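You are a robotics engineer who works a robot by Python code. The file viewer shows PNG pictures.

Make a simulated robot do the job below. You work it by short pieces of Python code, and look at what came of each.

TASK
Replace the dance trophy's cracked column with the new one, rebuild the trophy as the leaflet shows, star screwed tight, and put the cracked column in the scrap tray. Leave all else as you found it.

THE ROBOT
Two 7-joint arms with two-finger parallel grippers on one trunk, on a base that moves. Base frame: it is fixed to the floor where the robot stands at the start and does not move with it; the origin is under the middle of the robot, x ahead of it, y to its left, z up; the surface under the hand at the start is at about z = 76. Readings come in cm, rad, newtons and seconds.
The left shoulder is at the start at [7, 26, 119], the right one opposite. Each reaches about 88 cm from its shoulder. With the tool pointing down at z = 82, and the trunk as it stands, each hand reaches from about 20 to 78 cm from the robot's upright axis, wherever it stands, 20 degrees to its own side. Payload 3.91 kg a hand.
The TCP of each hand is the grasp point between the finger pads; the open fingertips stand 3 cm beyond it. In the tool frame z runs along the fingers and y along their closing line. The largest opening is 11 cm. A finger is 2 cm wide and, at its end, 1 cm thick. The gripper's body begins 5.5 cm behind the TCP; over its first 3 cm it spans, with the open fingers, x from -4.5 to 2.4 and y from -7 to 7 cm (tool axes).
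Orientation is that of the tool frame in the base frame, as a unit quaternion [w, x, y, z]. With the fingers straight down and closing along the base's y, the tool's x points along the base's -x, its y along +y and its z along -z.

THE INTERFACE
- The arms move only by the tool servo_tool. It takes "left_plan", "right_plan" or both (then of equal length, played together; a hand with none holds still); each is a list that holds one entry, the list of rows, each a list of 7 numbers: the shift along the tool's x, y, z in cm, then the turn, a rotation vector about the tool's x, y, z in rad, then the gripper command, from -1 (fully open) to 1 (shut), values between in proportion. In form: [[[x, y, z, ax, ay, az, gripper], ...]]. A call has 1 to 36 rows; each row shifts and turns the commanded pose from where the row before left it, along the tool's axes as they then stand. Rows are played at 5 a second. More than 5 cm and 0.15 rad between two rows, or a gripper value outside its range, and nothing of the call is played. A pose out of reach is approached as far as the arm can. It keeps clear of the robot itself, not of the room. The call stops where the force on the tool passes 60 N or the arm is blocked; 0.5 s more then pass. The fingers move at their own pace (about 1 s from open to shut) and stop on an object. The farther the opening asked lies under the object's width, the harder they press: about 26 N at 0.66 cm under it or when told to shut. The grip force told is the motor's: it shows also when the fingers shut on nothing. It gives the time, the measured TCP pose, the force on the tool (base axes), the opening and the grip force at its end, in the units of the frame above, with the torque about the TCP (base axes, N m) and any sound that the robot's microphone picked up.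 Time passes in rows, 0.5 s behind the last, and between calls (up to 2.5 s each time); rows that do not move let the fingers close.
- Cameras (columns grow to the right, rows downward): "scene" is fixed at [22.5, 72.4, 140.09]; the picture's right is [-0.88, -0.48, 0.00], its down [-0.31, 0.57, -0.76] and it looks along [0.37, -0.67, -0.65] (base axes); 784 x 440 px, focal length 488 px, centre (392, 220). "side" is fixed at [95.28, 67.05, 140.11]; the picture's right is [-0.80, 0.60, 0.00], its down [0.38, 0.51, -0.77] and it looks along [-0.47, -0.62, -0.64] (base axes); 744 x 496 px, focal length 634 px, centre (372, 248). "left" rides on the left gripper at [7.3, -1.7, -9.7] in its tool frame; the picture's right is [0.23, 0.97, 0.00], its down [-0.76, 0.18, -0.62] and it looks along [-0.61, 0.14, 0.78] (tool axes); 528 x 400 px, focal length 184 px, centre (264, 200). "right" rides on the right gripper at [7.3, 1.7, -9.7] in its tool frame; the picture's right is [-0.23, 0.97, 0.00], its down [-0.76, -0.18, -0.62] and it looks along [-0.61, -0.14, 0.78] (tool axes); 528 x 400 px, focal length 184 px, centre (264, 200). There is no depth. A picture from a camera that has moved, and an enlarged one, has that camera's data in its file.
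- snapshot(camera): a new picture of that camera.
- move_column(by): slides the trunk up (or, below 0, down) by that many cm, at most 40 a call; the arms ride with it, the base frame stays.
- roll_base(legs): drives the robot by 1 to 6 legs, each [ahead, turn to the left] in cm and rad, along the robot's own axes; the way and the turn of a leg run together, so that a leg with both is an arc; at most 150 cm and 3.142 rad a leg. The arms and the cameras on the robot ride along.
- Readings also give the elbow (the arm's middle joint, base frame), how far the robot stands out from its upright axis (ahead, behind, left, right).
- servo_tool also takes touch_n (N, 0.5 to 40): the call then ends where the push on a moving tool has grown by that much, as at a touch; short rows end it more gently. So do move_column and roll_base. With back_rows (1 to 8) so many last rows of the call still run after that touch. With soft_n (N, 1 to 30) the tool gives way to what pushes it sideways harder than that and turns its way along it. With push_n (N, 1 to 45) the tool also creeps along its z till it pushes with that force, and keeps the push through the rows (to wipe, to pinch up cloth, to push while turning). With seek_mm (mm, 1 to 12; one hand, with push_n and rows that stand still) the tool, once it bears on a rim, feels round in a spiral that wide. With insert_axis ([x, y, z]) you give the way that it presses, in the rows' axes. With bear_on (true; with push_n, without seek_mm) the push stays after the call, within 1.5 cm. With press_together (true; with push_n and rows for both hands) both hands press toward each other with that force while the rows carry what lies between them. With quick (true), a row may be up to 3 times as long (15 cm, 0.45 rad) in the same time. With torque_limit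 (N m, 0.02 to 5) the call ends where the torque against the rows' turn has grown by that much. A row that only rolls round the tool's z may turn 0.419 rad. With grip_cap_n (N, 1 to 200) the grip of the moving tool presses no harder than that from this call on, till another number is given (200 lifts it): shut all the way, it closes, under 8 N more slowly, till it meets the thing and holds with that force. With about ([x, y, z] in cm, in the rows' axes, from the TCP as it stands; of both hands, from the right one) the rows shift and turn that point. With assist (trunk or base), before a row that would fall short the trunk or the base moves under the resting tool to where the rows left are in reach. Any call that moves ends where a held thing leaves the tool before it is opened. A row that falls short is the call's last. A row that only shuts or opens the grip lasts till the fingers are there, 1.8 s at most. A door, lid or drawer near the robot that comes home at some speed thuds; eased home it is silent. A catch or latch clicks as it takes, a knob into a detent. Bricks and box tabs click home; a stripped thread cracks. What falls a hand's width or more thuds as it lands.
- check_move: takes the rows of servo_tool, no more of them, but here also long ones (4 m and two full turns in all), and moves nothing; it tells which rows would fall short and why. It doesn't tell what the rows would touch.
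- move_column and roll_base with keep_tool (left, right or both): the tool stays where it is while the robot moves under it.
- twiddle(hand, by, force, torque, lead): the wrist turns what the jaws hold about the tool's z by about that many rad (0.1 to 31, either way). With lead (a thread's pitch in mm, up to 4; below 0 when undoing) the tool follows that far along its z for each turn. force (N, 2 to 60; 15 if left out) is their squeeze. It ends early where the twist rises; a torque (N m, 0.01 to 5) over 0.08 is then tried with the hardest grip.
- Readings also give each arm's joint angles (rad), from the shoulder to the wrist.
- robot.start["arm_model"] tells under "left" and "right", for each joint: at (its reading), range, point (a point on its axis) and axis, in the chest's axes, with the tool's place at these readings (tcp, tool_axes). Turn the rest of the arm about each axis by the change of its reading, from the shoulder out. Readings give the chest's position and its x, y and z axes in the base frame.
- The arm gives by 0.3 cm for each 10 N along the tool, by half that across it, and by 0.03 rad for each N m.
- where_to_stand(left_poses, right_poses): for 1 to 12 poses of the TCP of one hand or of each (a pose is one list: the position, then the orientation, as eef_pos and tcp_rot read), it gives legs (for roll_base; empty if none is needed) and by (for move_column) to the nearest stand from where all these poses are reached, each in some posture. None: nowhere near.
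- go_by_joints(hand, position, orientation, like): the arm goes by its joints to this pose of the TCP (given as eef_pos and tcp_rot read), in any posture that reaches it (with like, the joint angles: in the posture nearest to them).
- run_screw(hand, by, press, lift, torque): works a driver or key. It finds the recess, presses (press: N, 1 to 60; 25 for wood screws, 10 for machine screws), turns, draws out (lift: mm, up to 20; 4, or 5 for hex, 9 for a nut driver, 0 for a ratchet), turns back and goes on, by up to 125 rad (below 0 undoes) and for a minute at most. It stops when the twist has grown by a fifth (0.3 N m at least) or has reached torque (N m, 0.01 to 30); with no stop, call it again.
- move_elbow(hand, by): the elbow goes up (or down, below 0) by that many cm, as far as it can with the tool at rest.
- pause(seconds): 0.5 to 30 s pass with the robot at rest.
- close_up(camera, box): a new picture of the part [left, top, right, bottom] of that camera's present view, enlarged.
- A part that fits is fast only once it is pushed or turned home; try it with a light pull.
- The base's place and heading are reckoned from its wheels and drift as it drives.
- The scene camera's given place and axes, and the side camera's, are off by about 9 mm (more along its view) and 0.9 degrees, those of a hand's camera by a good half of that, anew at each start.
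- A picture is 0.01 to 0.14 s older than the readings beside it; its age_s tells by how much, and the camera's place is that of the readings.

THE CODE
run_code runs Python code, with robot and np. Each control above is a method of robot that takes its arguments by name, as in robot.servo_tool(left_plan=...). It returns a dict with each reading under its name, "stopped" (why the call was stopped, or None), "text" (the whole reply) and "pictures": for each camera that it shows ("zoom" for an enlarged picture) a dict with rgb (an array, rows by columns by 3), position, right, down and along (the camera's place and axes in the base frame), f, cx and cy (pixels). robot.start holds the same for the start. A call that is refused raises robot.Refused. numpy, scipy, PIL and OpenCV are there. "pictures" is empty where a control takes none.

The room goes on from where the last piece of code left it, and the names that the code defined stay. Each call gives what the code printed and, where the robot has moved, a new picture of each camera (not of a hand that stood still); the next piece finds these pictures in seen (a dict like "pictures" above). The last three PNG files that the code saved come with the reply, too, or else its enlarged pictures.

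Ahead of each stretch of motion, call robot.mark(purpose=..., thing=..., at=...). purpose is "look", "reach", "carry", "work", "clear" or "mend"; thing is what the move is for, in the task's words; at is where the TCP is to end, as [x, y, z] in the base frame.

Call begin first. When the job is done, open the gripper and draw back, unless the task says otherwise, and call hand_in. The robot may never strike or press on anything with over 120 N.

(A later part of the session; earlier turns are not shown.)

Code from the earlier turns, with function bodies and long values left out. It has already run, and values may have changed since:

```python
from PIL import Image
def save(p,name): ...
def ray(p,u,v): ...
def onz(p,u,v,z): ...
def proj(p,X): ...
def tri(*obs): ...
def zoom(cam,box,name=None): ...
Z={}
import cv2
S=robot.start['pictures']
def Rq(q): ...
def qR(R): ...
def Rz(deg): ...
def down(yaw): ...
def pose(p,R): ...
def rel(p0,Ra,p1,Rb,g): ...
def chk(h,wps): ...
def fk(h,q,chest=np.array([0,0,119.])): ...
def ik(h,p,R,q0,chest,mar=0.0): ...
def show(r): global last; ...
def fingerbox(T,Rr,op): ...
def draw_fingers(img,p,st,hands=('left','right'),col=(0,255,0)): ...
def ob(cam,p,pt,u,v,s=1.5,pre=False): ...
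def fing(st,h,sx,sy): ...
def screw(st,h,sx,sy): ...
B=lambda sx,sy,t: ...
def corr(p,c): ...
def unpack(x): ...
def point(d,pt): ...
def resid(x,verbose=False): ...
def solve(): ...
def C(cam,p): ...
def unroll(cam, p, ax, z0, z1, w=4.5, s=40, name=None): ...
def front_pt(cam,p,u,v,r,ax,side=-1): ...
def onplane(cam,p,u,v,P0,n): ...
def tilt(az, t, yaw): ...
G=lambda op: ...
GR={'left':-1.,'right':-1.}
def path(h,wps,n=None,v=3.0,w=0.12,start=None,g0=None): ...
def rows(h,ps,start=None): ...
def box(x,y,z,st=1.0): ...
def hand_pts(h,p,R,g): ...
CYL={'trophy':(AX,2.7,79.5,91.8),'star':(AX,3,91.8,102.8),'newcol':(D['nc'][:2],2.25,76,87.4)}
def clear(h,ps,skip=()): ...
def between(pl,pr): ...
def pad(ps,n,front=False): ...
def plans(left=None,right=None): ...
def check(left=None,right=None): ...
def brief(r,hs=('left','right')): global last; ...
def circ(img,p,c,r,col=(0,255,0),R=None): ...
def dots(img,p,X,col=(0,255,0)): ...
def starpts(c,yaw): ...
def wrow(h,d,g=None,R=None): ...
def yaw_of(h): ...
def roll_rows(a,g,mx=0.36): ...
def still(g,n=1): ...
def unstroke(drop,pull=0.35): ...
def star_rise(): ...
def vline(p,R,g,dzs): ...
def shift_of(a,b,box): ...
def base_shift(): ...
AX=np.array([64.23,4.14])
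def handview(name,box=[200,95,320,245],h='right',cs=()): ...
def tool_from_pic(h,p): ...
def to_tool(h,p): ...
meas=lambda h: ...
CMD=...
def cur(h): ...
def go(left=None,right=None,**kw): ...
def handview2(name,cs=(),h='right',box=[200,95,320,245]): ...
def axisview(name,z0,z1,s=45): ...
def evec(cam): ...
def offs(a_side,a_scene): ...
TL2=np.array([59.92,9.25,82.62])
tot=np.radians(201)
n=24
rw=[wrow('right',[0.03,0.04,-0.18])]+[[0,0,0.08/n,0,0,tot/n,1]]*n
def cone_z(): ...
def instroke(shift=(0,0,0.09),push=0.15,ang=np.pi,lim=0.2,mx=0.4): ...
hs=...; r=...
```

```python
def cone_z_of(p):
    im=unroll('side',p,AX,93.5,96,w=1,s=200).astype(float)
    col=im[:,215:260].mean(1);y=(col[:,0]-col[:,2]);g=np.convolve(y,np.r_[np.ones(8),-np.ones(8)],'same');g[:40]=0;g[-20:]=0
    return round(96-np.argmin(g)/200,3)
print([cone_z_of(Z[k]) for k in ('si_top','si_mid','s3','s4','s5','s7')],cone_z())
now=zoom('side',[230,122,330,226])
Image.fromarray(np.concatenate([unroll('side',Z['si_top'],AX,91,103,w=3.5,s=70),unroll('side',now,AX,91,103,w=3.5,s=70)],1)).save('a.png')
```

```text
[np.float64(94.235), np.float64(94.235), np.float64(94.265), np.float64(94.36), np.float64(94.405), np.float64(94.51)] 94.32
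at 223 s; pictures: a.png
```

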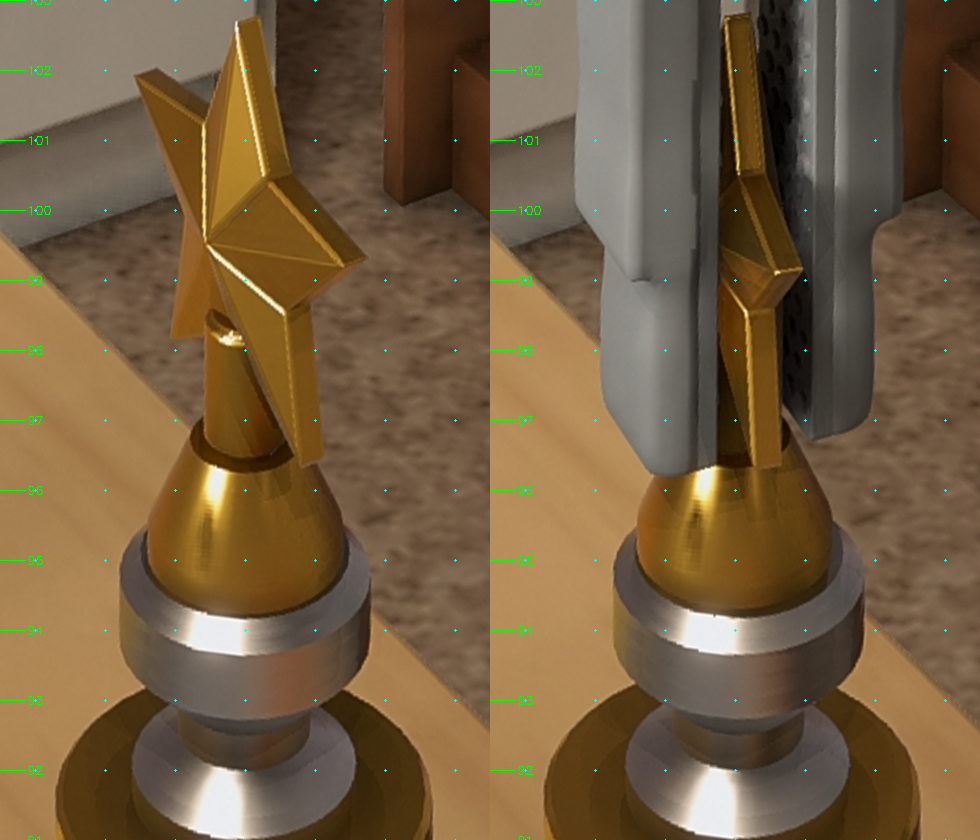

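```python
r=instroke((0.04,0.02,0.1),push=0.08,mx=0.2,lim=0.18);hs+=1
axisview('a.png',92,103,60);Z['r35']=handview('b.png')
```

```text
t 231.8 stopped: None chest [10.34, -0.06, 118.7]
  right [ 64.19   4.17 100.28] yaw 86.0 z [ 0.001 -0.001 -1.   ] F [2.6, 2.0, 4.1] T [-0.05, 0.07, 0.04] op 1.31 gf 25.9 q [ 1.93 -0.17 -1.93  1.27 -1.28  0.46  1.51]
  > right joints allow a turn about the tool's z of: [1.571, -3.316]
   left [0.3, 0.5, 14.0] cone edge 94.275
at 232 s; pictures: scene, side, a.png, b.png
```

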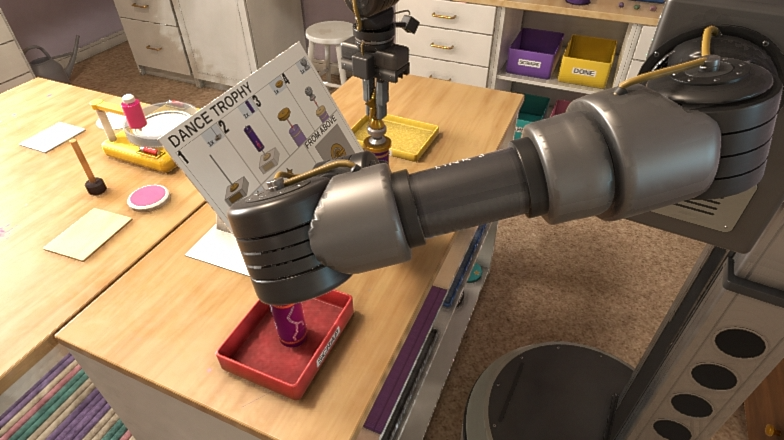

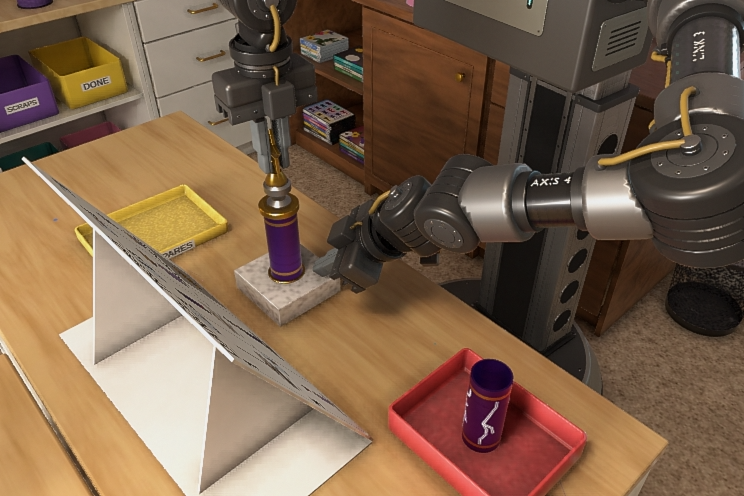

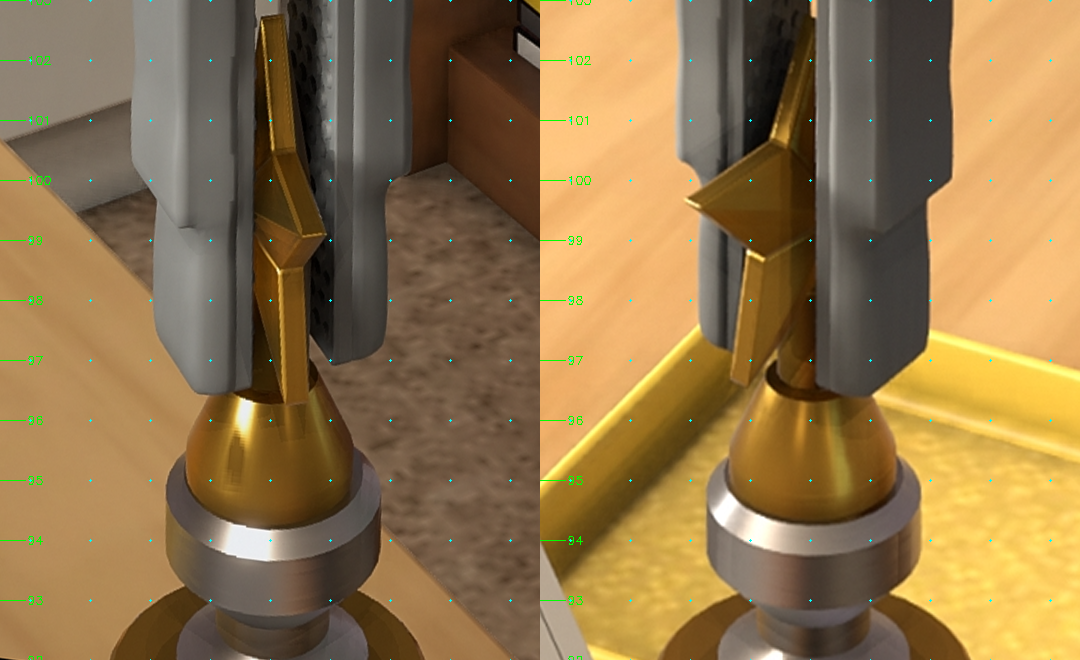

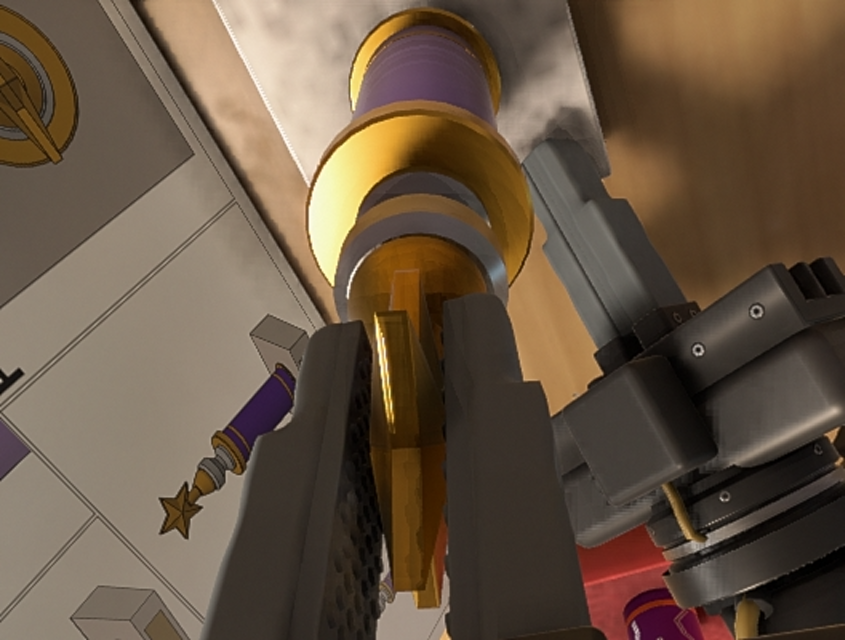

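```python
r=instroke((0.03,0.02,0.04),push=0.06,mx=0.18,lim=0.18);hs+=1
axisview('a.png',92,103,60);Z['r36']=handview('b.png')
```

```text
t 239.8 stopped: stopped in row 24 (right hand): the torque grew by the amount asked; the commanded pose is now the measured one chest [10.47, 0.08, 118.58]
  right [ 64.19   4.16 100.2 ] yaw 187.3 z [ 0.002 -0.002 -1.   ] F [-1.8, 1.6, 0.8] T [0.0, 0.0, -0.09] op 1.32 gf 26.0 q [ 1.96 -0.17 -1.97  1.29 -1.23  0.49 -0.23]
  > right joints allow a turn about the tool's z of: [3.316, -3.142]
  > stopped in row 24 (right hand): the torque grew by the amount asked; the commanded pose is now the measured one
   left [-1.5, 0.5, 1.4] cone edge 94.28
at 240 s; pictures: scene, right, side, a.png, b.png
```

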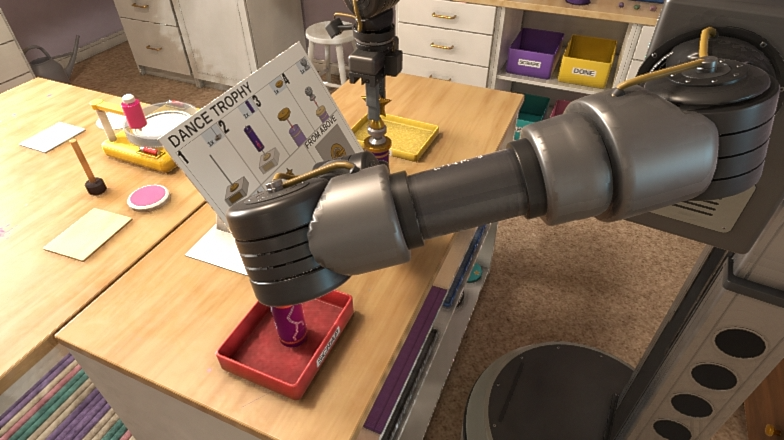

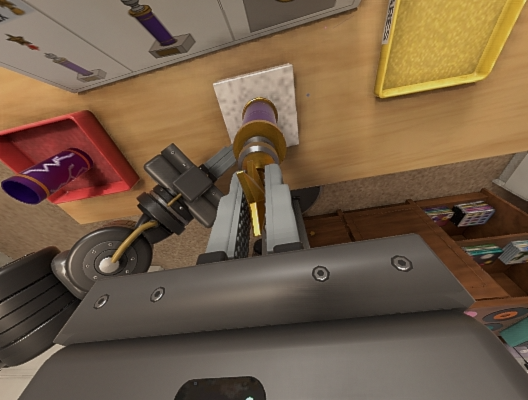

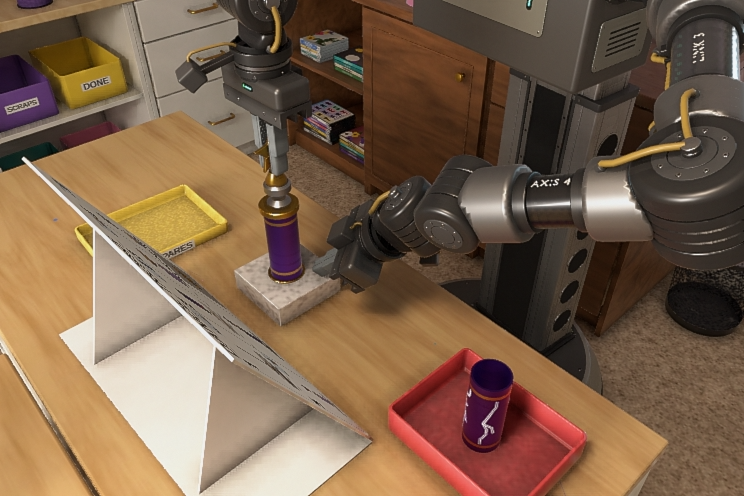

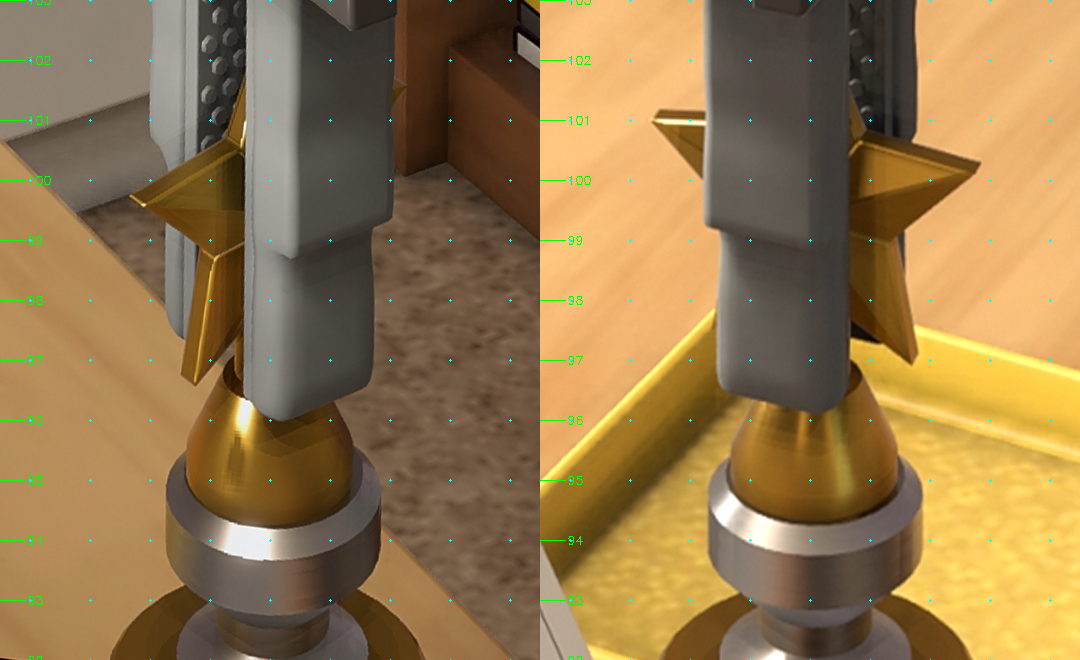

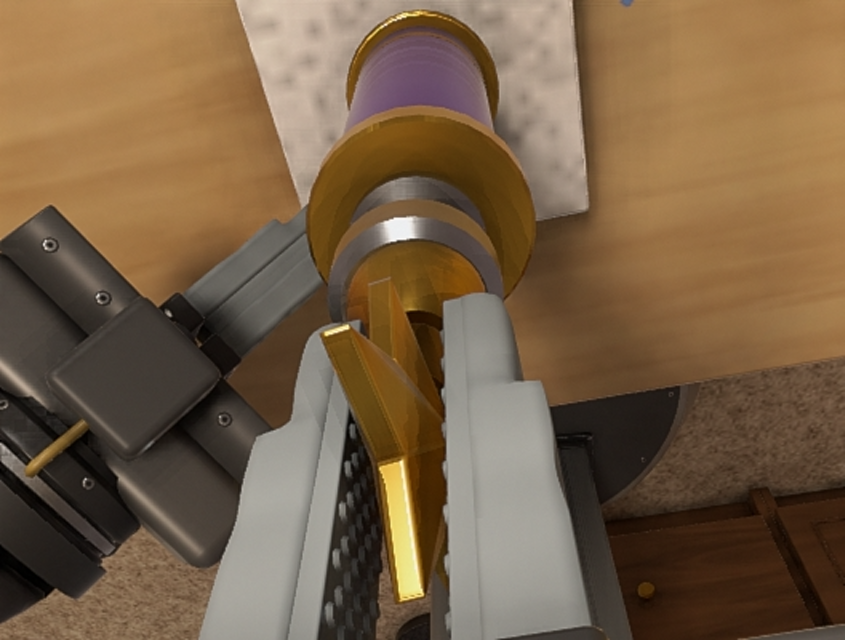

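```python
robot.mark(purpose='work',thing='star (screw it tight, base held)',at=[*map(float,AX),100.2])
r=robot.servo_tool(left_plan=[[wrow('left',[0,0,-0.2],R=meas('left')[1])]*3]);brief(r,['left'])
for i in range(3):
    r=robot.servo_tool(right_plan=[[[0,0,0,0,0,0.1,1]]*3+still(1,2)],torque_limit=0.5);brief(r,['right']);print('   left',r['left_wrist_force'])
    if r['stopped'] or abs(r['right_wrist_torque'][2])>0.33: break
axisview('a.png',92,103,60);Z['r37']=handview('b.png');base_shift()
```

```text
t 240.6 stopped: None chest [10.38, 0.03, 118.62]
  left [59.88  9.26 82.63] yaw 323.3 z [ 0.253 -0.674 -0.694] F [-3.2, 0.4, 13.9] T [-0.11, -0.05, -0.04] op 0.0 gf 20.6 q [ 1.31  0.7  -1.88  1.94 -0.35 -0.23  1.73]
  > left joints allow a turn about the tool's z of: [4.887, -1.396]
t 242.5 stopped: None chest [10.35, -0.01, 118.6]
  right [ 64.11   4.06 100.17] yaw 170.7 z [ 0.006 -0.    -1.   ] F [0.1, -2.7, -0.8] T [0.01, 0.04, 0.3] op 1.31 gf 25.7 q [ 1.94 -0.17 -1.94  1.29 -1.25  0.47  0.05]
  > right joints allow a turn about the tool's z of: [2.967, -3.142]
   left [-2.3, 0.8, 13.0]
t 244.0 stopped: None chest [10.31, 0.02, 118.61]
  right [ 64.12   4.06 100.17] yaw 154.2 z [ 0.004 -0.001 -1.   ] F [-0.7, 1.9, 0.0] T [-0.04, 0.01, 0.45] op 1.41 gf 26.2 q [ 1.95 -0.17 -1.96  1.29 -1.24  0.48  0.35]
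  > right joints allow a turn about the tool's z of: [2.618, -3.142]
   left [-2.1, -0.5, 12.7]
scene [array([-24.21,  -0.3 ,   0.21]), array([-23.08, -10.13,   0.85]), array([ 3.53, 24.97,  0.32])]
side [array([ 0.59, -3.37,  0.98]), array([-2.14, -2.78,  0.98]), array([-18.1 , -20.79,   0.55])]
at 244 s; pictures: scene, right, side, a.png, b.png
```

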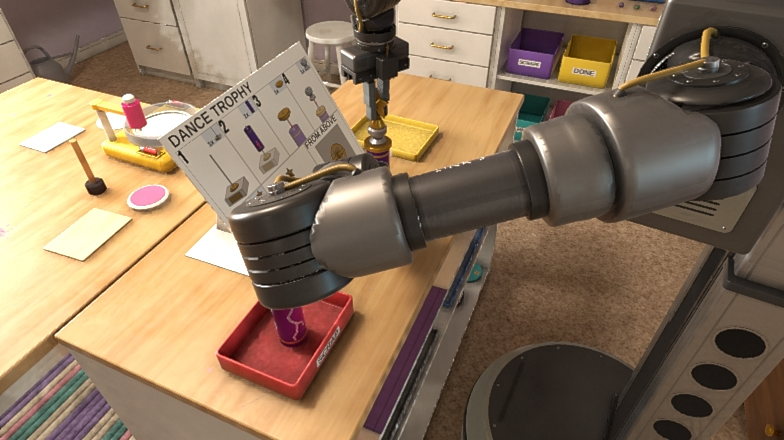

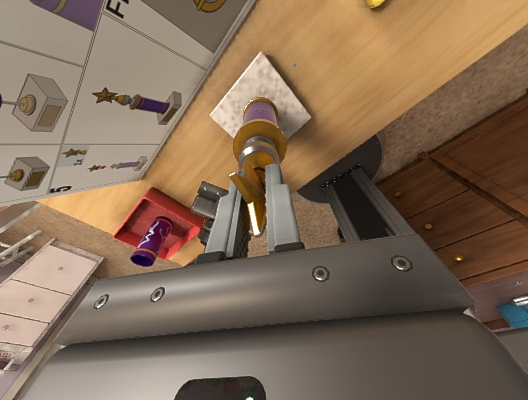

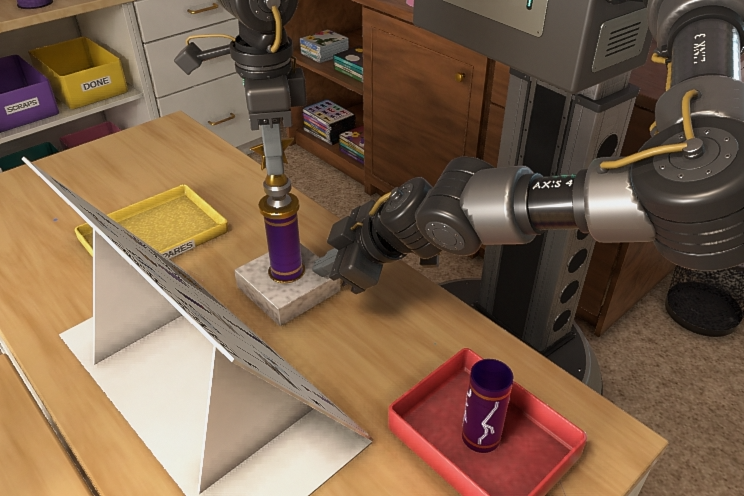

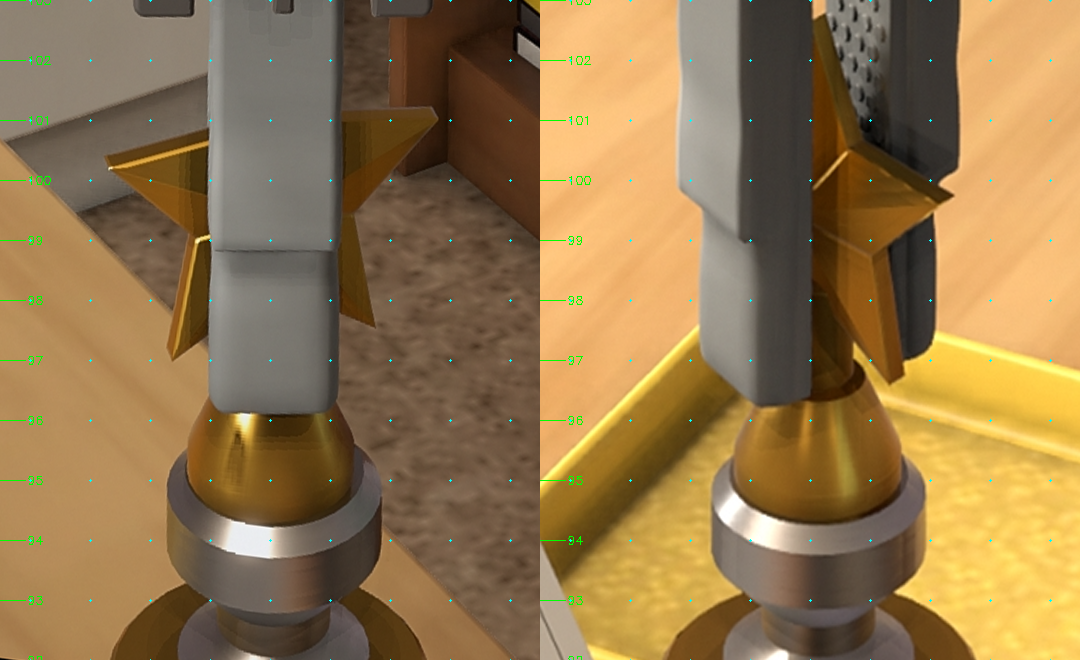

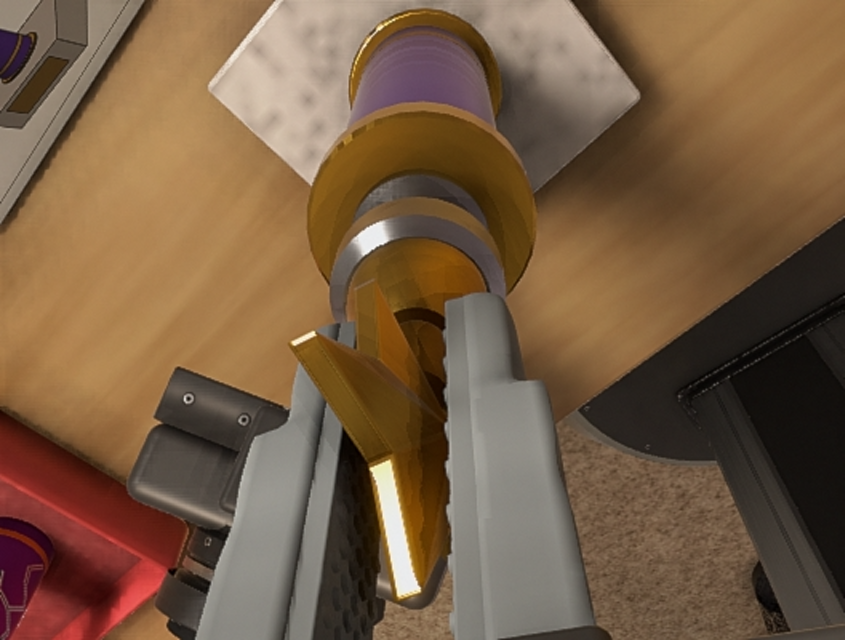

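```python
def avg_zoom(cam,box,n=6):
    ps=[zoom(cam,box) for _ in range(n)];p=dict(ps[0]);p['rgb']=np.mean([x['rgb'] for x in ps],0).astype(np.uint8);return p
def prof(cam,p,z0,z1,a0=-0.25,a1=0.25):
    q=C(cam,p);d=np.array([*AX,0])-q['position']*[1,1,0];d/=np.linalg.norm(d);e=np.array([d[1],-d[0],0])
    a=np.linspace(a0,a1,40);z=np.arange(z0,z1,0.0025);A,Zz=np.meshgrid(a,z)
    uv=proj(q,np.array([*AX,0])+A[...,None]*e+Zz[...,None]*[0,0,1]).astype(np.float32)-0.5
    return z,cv2.remap(p['rgb'].astype(np.float32),uv[...,0],uv[...,1],cv2.INTER_LINEAR).mean(1)
from scipy.ndimage import gaussian_filter1d
def edge(cam,p,zc,w=0.16,a=(0.1,0.5)):
    z,c=prof(cam,p,zc-0.5,zc+0.5,*a);f=(c[:,0]-c[:,2])/(c.sum(1)+30) 
    g=np.abs(gaussian_filter1d(f,10,order=1));m=np.abs(z-zc)<w;g=g*m;i=np.argmax(g);k=slice(max(0,i-14),i+15)
    return round(float((z[k]*g[k]**2).sum()/(g[k]**2).sum()),3)
nm=avg_zoom('side',[235,160,330,245]);nl=avg_zoom('side',[240,225,335,300])
for nme,zc,o,n_ in [('cone',94.25,Z['si_mid'],nm),('lid bottom',89.02,Z['si_mid'],nm),('band top',88.27,Z['si_mid'],nm),('band bot',87.85,Z['si_mid'],nm),('low band top',79.37,Z['si_lo'],nl),('low band bot',78.95,Z['si_lo'],nl),('col foot',77.9,Z['si_lo'],nl),('flange',77.33,Z['si_lo'],nl)]:
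    a,b=edge('side',o,zc),edge('side',n_,zc);print(nme,a,b,round(b-a,3))
sm=avg_zoom('scene',[340,108,420,172])
for nme,zc in [('cone',94.3),('lid bottom',89.25),('band top',88.45)]:
    a,b=edge('scene',Z['sc_mid'],zc),edge('scene',sm,zc);print('scene',nme,a,b,round(b-a,3))
Image.fromarray(np.concatenate([unroll('side',Z['si_mid'],AX,87,97,w=3,s=90),unroll('side',nm,AX,87,97,w=3,s=90)],1)).save('a.png')
```

```text
cone 94.206 94.256 0.05
lid bottom 88.956 89.081 0.125
band top 88.314 88.364 0.05
band bot 87.859 87.909 0.05
low band top 79.432 79.492 0.06
low band bot 78.986 79.046 0.06
col foot 77.968 78.027 0.059
flange 77.355 77.465 0.11
scene cone 94.3 94.283 -0.017
scene lid bottom 89.171 89.241 0.07
scene band top 88.509 88.506 -0.003
at 244 s; pictures: a.png
```

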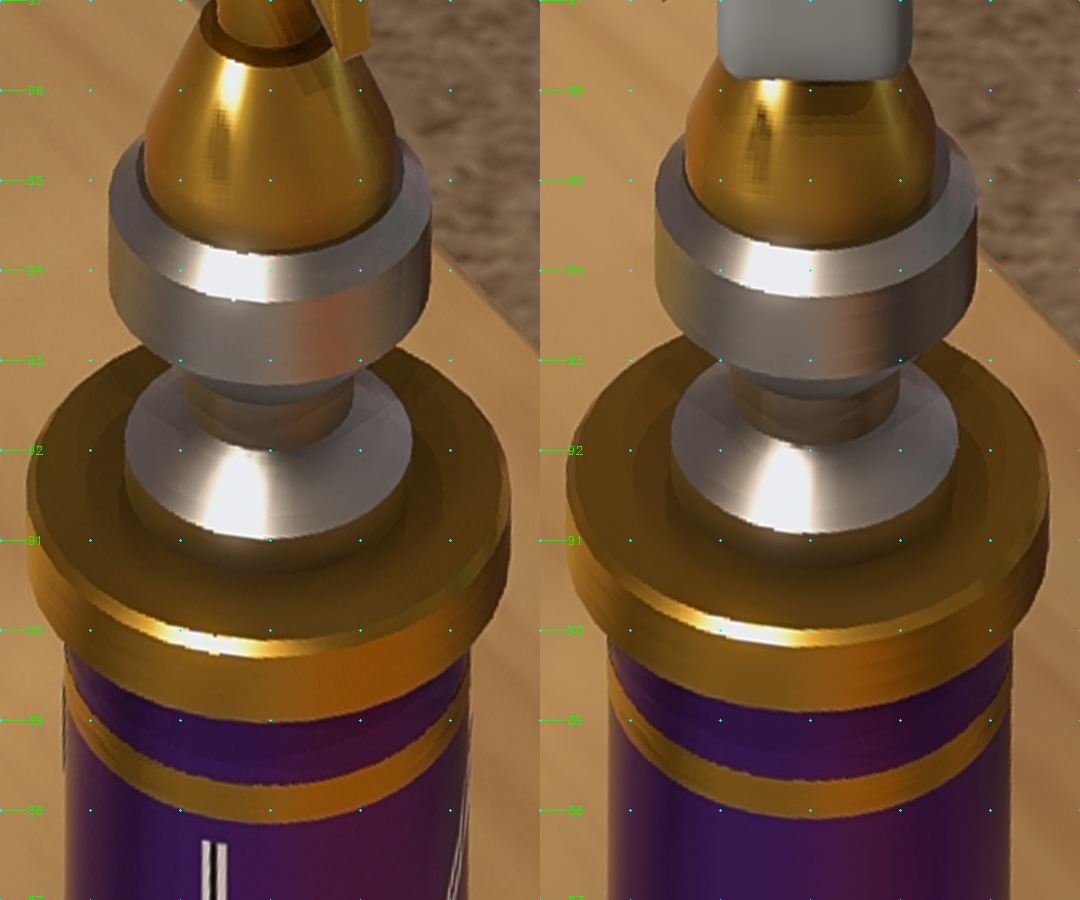

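```python
robot.mark(purpose='clear',thing='star',at=[float(x) for x in meas('right')[0]])
r=robot.servo_tool(right_plan=[[[0,0,0,0,0,-0.08,G(2.5)],[0,0,0,0,0,0,G(7.2)],[0,0,0,0,0,0,G(7.2)]]]);brief(r);GR['right']=G(7.2)
si=avg_zoom('side',[230,122,330,226]);sc=avg_zoom('scene',[340,82,420,160])
Image.fromarray(np.concatenate([unroll('side',Z['si_top'],AX,91,103.5,w=3.5,s=70),unroll('side',si,AX,91,103.5,w=3.5,s=70)],1)).save('a.png')
Image.fromarray(np.concatenate([unroll('scene',Z['sc_top'],AX,91,103.5,w=3.5,s=70),unroll('scene',sc,AX,91,103.5,w=3.5,s=70)],1)).save('b.png')
Z['r38']=handview('c.png');base_shift()
```

```text
t 245.8 stopped: None chest [10.31, 0.01, 118.61]
  left [59.89  9.25 82.63] yaw 323.3 z [ 0.254 -0.675 -0.693] F [-2.9, 0.2, 13.4] T [-0.13, -0.06, -0.02] op 0.0 gf 20.4 q [ 1.31  0.7  -1.88  1.94 -0.35 -0.23  1.72]
  right [ 64.3    4.1  100.11] yaw 158.1 z [ 0.002 -0.002 -1.   ] F [0.2, -0.2, -0.1] T [0.03, -0.02, 0.0] op 7.23 gf 0.1 q [ 1.96 -0.18 -1.98  1.28 -1.23  0.5   0.27]
  > right joints allow a turn about the tool's z of: [2.793, -3.142]
scene [array([-17.38,  -0.27,   0.21]), array([-21.01, -15.1 ,   0.86]), array([ 4.51, 27.46,  0.32])]
side [array([ 0.58, -3.35,  0.98]), array([-2.15, -2.78,  0.98]), array([-17.75, -22.69,   0.57])]
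at 246 s; pictures: scene, right, side, a.png, b.png, c.png
```

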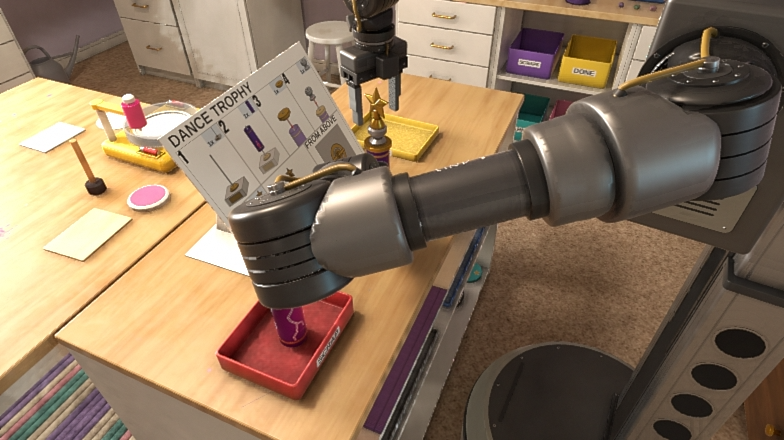

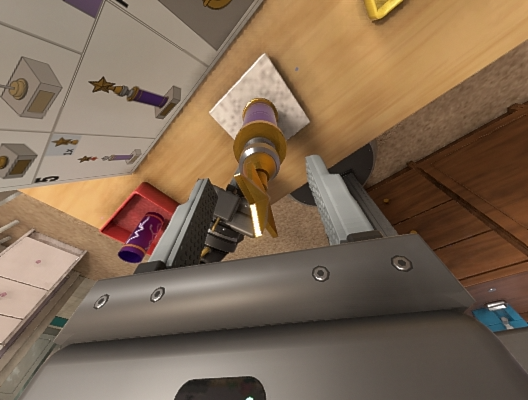

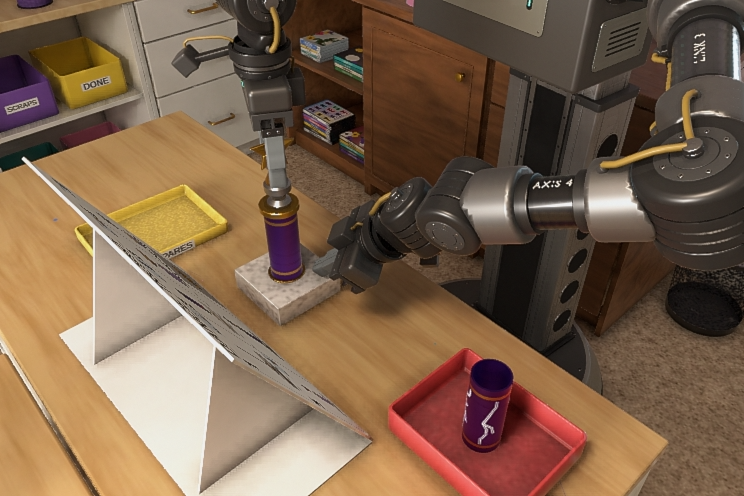

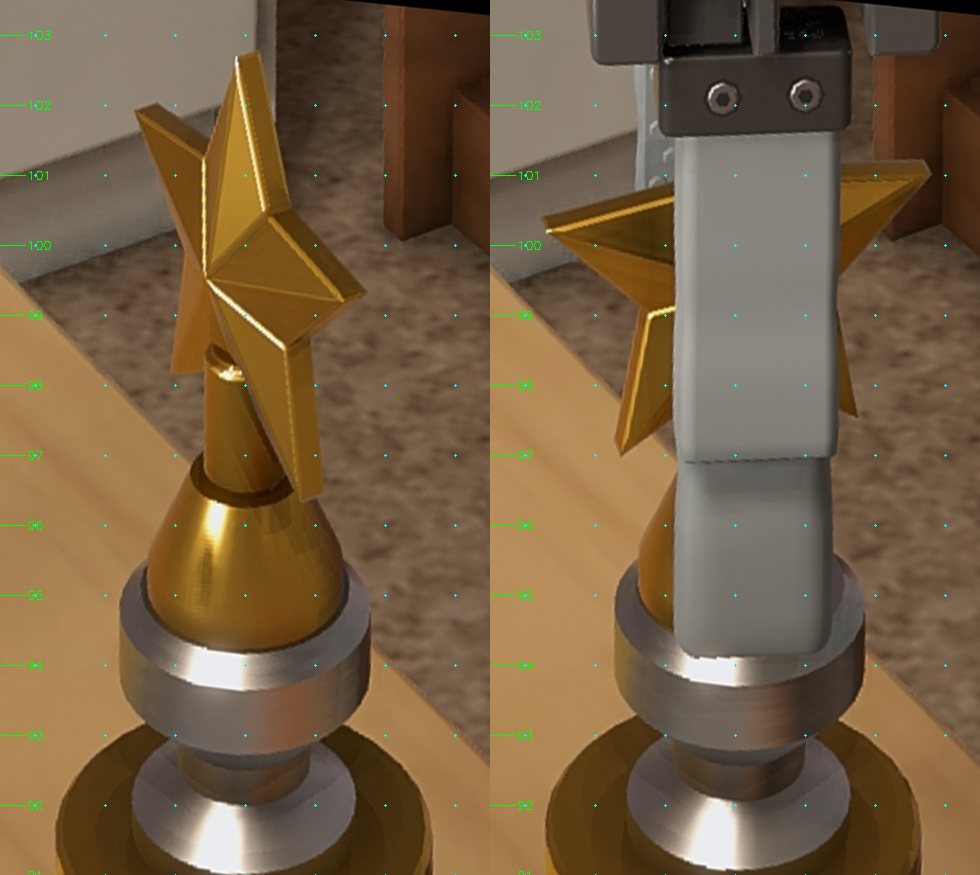

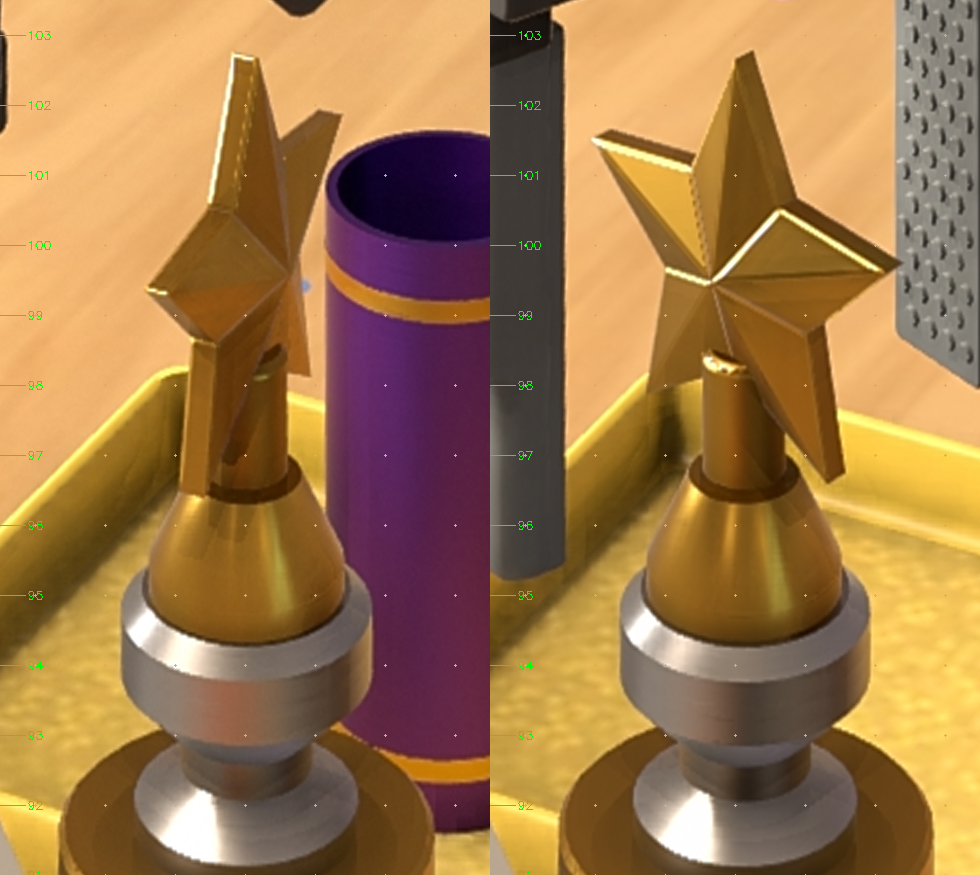

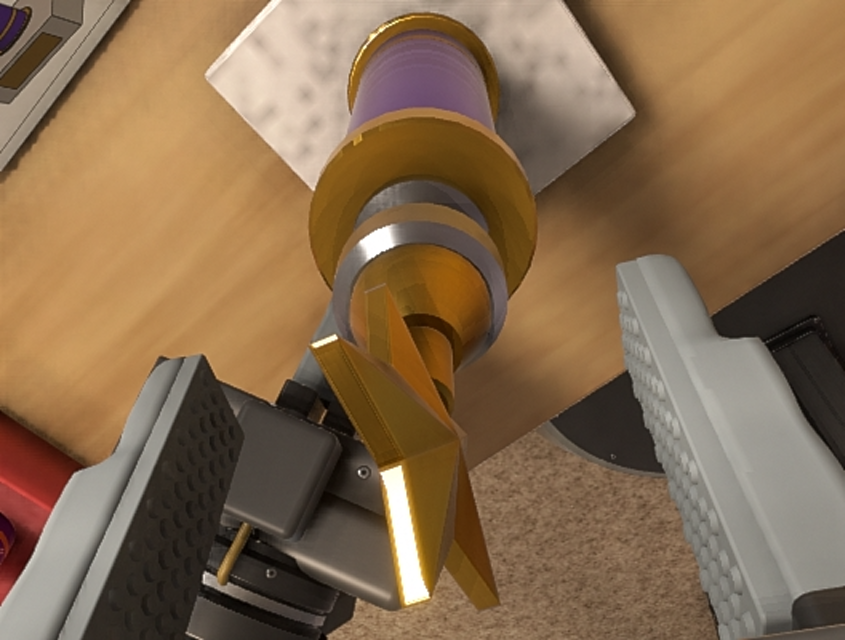

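```python
def U(cam,p,z0,z1,w,s=200):
    q=C(cam,p);d=np.array([*AX,0])-q['position']*[1,1,0];d/=np.linalg.norm(d);e=np.array([d[1],-d[0],0])
    a=np.arange(-w,w,1/s);z=np.arange(z1,z0,-1/s);A,Zz=np.meshgrid(a,z)
    uv=proj(q,np.array([*AX,0])+A[...,None]*e+Zz[...,None]*[0,0,1]).astype(np.float32)-0.5
    return cv2.remap(p['rgb'],uv[...,0],uv[...,1],cv2.INTER_CUBIC)
def match(cam,pa,pb,a0,a1,z0,z1,m=0.25,s=200):
    A=U(cam,pa,z0-m,z1+m,3.2,s).astype(np.float32);Bm=U(cam,pb,z0-m,z1+m,3.2,s).astype(np.float32)
    f=lambda I:np.sqrt(sum(cv2.Sobel(cv2.GaussianBlur(I,(0,0),5),cv2.CV_32F,*o)**2 for o in((1,0),(0,1))).sum(2))
    A,Bm=f(A),f(Bm);k=int(m*s);i0,i1=int((a0+3.2)*s),int((a1+3.2)*s)
    r=cv2.matchTemplate(Bm[:,i0-k:i1+k],A[k:-k,i0:i1],cv2.TM_CCOEFF_NORMED);_,mx,_,(i,j)=cv2.minMaxLoc(r)
    return (i-k)/s,-(j-k)/s,round(mx,2)
sm2=avg_zoom('scene',[340,108,420,172],8)
for o,n_ in ((Z['sc_top'],sc),(Z['sc_mid'],sm2)):
    print('ring',match('scene',o,n_,-0.3,0.95,96.15,97.0),'riser',match('scene',o,n_,-1.9,1.9,92.7,94.0),'flange',match('scene',o,n_,-1.7,1.7,91.0,92.3),'cone foot',match('scene',o,n_,-1.5,1.5,94.2,95.2))
print('side riser',match('side',Z['si_mid'],nm,-1.9,1.9,92.6,93.9),'cone',match('side',Z['si_mid'],nm,-1.5,1.5,94.1,95.8),'flange',match('side',Z['si_mid'],nm,-1.7,1.7,90.9,92.2))
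a=np.concatenate([U('scene',Z['sc_top'],93.5,98,2,130),U('scene',sc,93.5,98,2,130)],1);b=np.concatenate([U('side',Z['si_top'],93.5,98,2,130),U('side',nm,93.5,98,2,130)],1)
Image.fromarray(np.concatenate([a,b],0)).save('a.png')
# star heading now
print(tri((C('side',si),*proj(C('side',si),[*(AX+evec('side')*(-2.72)),100.3])),(C('scene',sc),*proj(C('scene',sc),[*(AX+evec('scene')*(-1.9)),101.55]))),tri((C('side',si),*proj(C('side',si),[*(AX+evec('side')*(2.72)),101.1])),(C('scene',sc),*proj(C('scene',sc),[*(AX+evec('scene')*(2.25)),99.72]))))
```

```text
ring (0.115, 0.005, 0.9) riser (0.105, 0.015, 0.69) flange (0.12, -0.01, 0.97) cone foot (0.12, -0.01, 0.97)
ring (0.11, 0.01, 0.92) riser (0.11, 0.01, 0.69) flange (0.125, -0.01, 0.98) cone foot (0.12, -0.01, 0.98)
side riser (0.065, 0.06, 0.84) cone (0.04, 0.06, 0.91) flange (0.065, 0.06, 0.96)
(array([ 66.903,   3.461, 100.612]), [0.03, 0.03]) (array([ 61.39 ,   4.61 , 100.652]), [0.03, 0.03])
at 246 s; pictures: a.png
```

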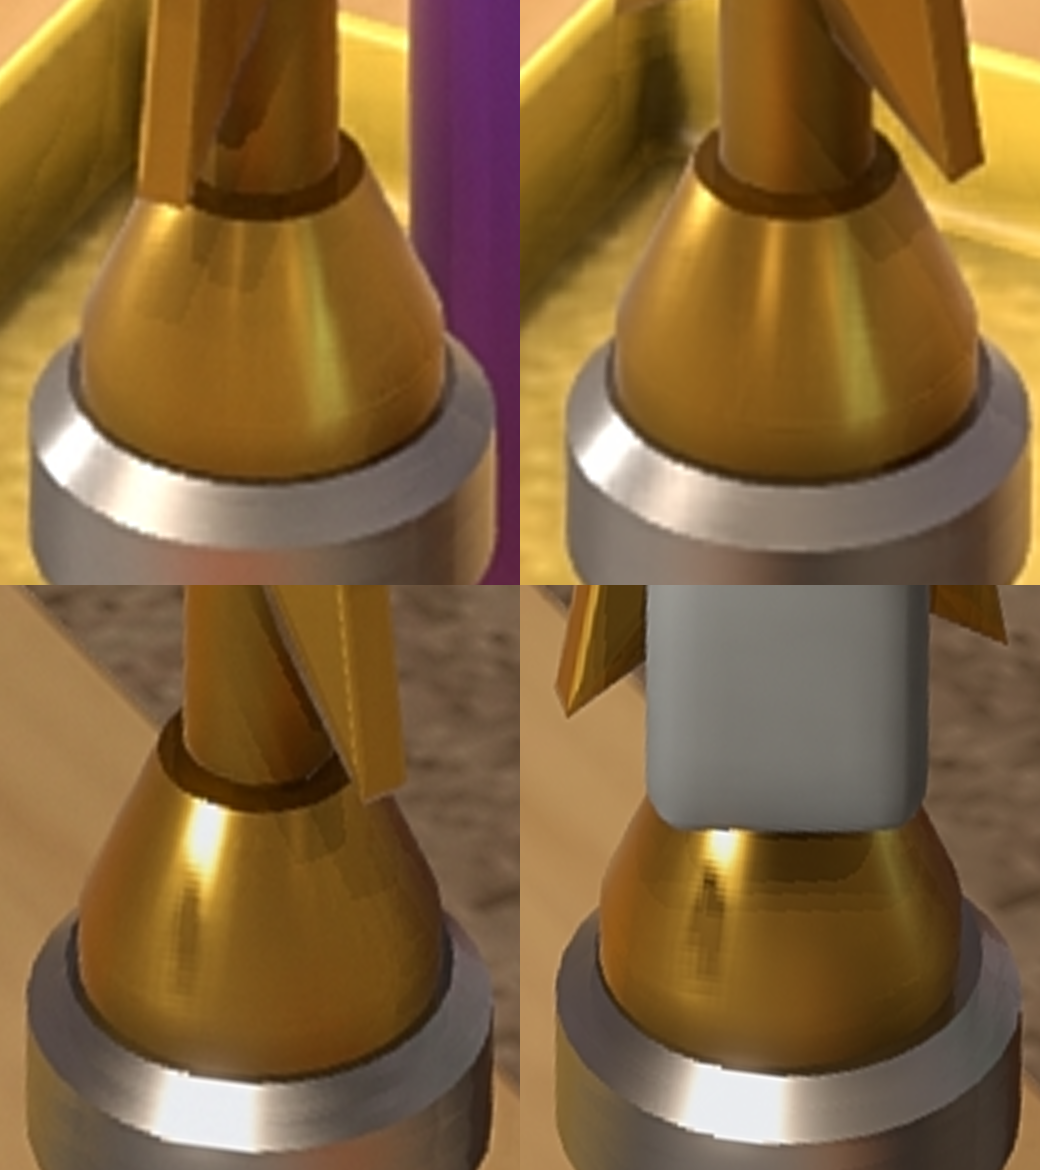

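```python
CMD['right']=meas('right');CMD['left']=(meas('left')[0]-[0,0,0.3],meas('left')[1]);GR['left']=1.
pR,RR=cur('right');pL,RLl=cur('left')
pr=path('right',[(pR+[0,0,6.5],RR,G(8)),([62,-5,108.5],RR,G(10)),([58,-17,106],RR,-1)],n=16)
pl=path('left',[(pL+[-0.2,1,2.8],RLl,1),(TL2+[-0.8,6,9],tilt(110,38,-45),G(2)),([58,28,102],down(-45),-1)],n=16)
CYL['star']=(AX,2.9,95,102.8)
print(robot.check_move(**plans(pl,pr))['text'],clear('left',pl),clear('right',pr),between(pl,pr))
robot.mark(purpose='clear',thing='dance trophy',at=[58,-17,106])
r=go(pl,pr)
zoom('side',[190,110,380,330],'a.png');zoom('scene',[205,75,450,405],'b.png');axisview('c.png',76,104,30);base_shift()
```

```text
every row is in reach {'table': (3.7, 0), 'trophy': (1.3, 0), 'rod': (3.7, 0), 'old': (10.7, 0), 'riser': (5.8, 0), 'star': (4.8, 0), 'leaflet': (10.0, 0)} {'table': (21.7, 0), 'trophy': (6.1, 0), 'rod': (3.6, 0), 'old': (30.8, 0), 'riser': (3.2, 0), 'star': (0.7, 0), 'leaflet': (15.3, 0)} 6.360958243035226
t 249.4 stopped: None chest [10.5, 0.1, 118.72]
  left [ 58.24  27.9  101.76] yaw 315.2 z [-0.01   0.006 -1.   ] F [0.1, 0.4, 0.2] T [0.02, -0.01, -0.05] op 10.98 gf 0.1 q [ 2.11  0.66 -2.06  2.02 -1.27  0.33  2.09]
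  right [ 57.98 -17.   105.84] yaw 158.1 z [ 0.002 -0.    -1.   ] F [0.3, -0.2, -0.4] T [-0.02, 0.02, -0.01] op 10.73 gf 0.1 q [ 2.17  0.41 -1.98  1.99 -1.22  0.44  0.36]
  > left joints allow a turn about the tool's z of: [5.061, -0.873]
  > right joints allow a turn about the tool's z of: [2.618, -3.491]
scene [array([ 2.06, -1.95,  0.99]), array([ 1.33, -0.56,  0.99]), array([ 2.9 , -0.35,  0.97])]
side [array([ 0.61, -3.38,  0.98]), array([-2.08, -2.79,  0.99]), array([-0.36, -0.88,  0.99])]
at 249 s; pictures: scene, right, left, side, a.png, b.png, c.png
```

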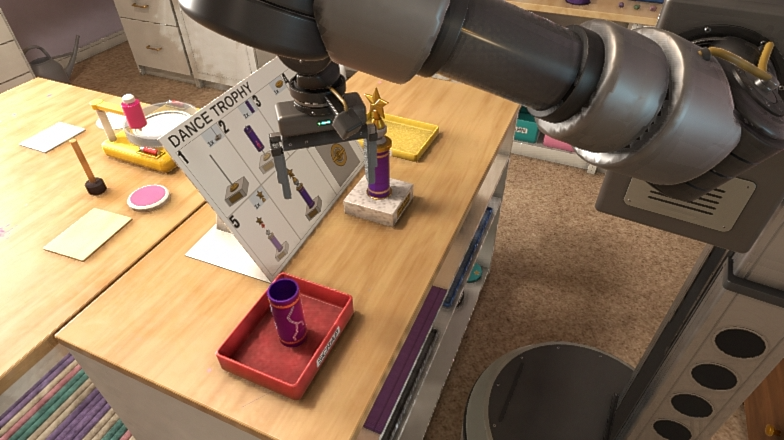

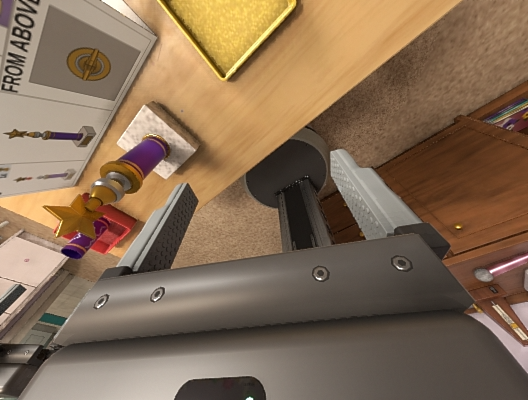

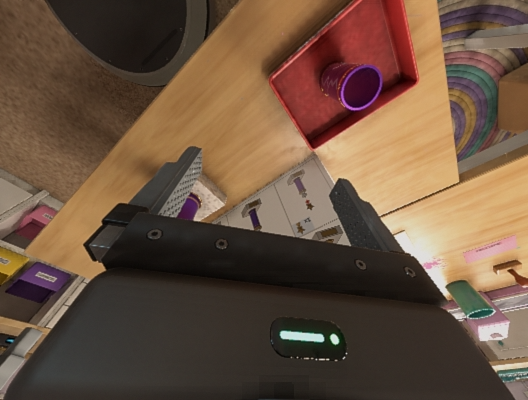

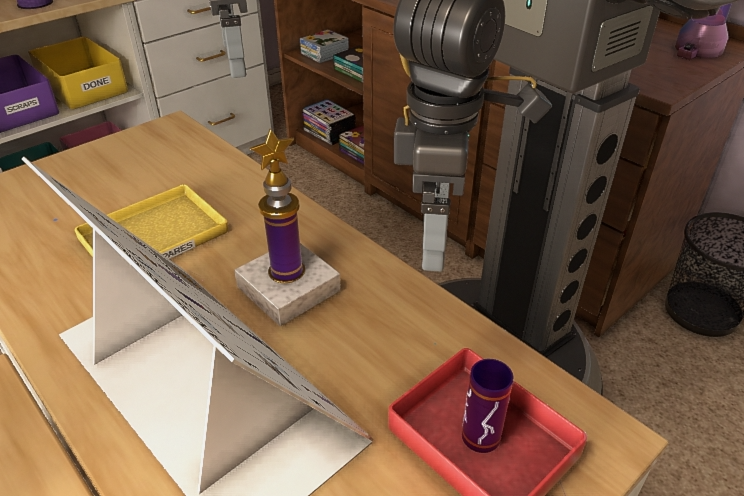

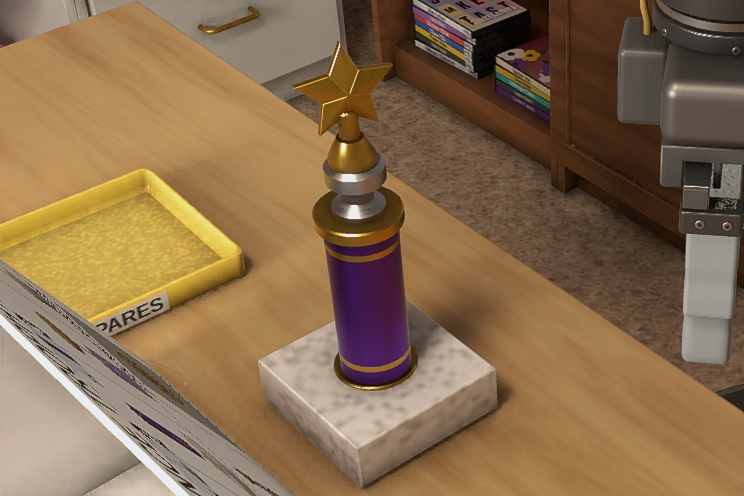

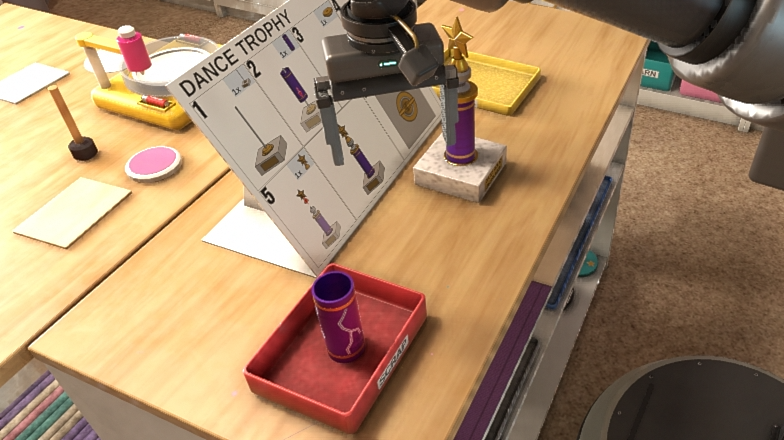

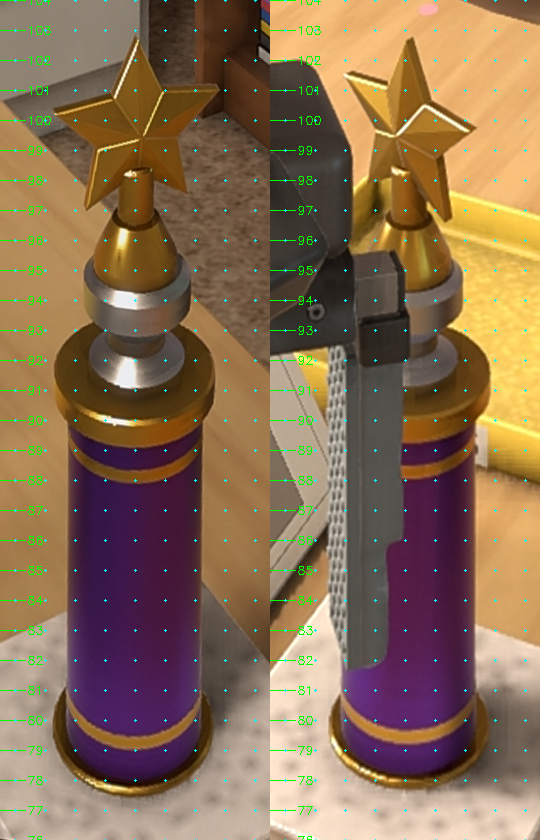

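Request:
hand_in()

```text
Handed in.
```

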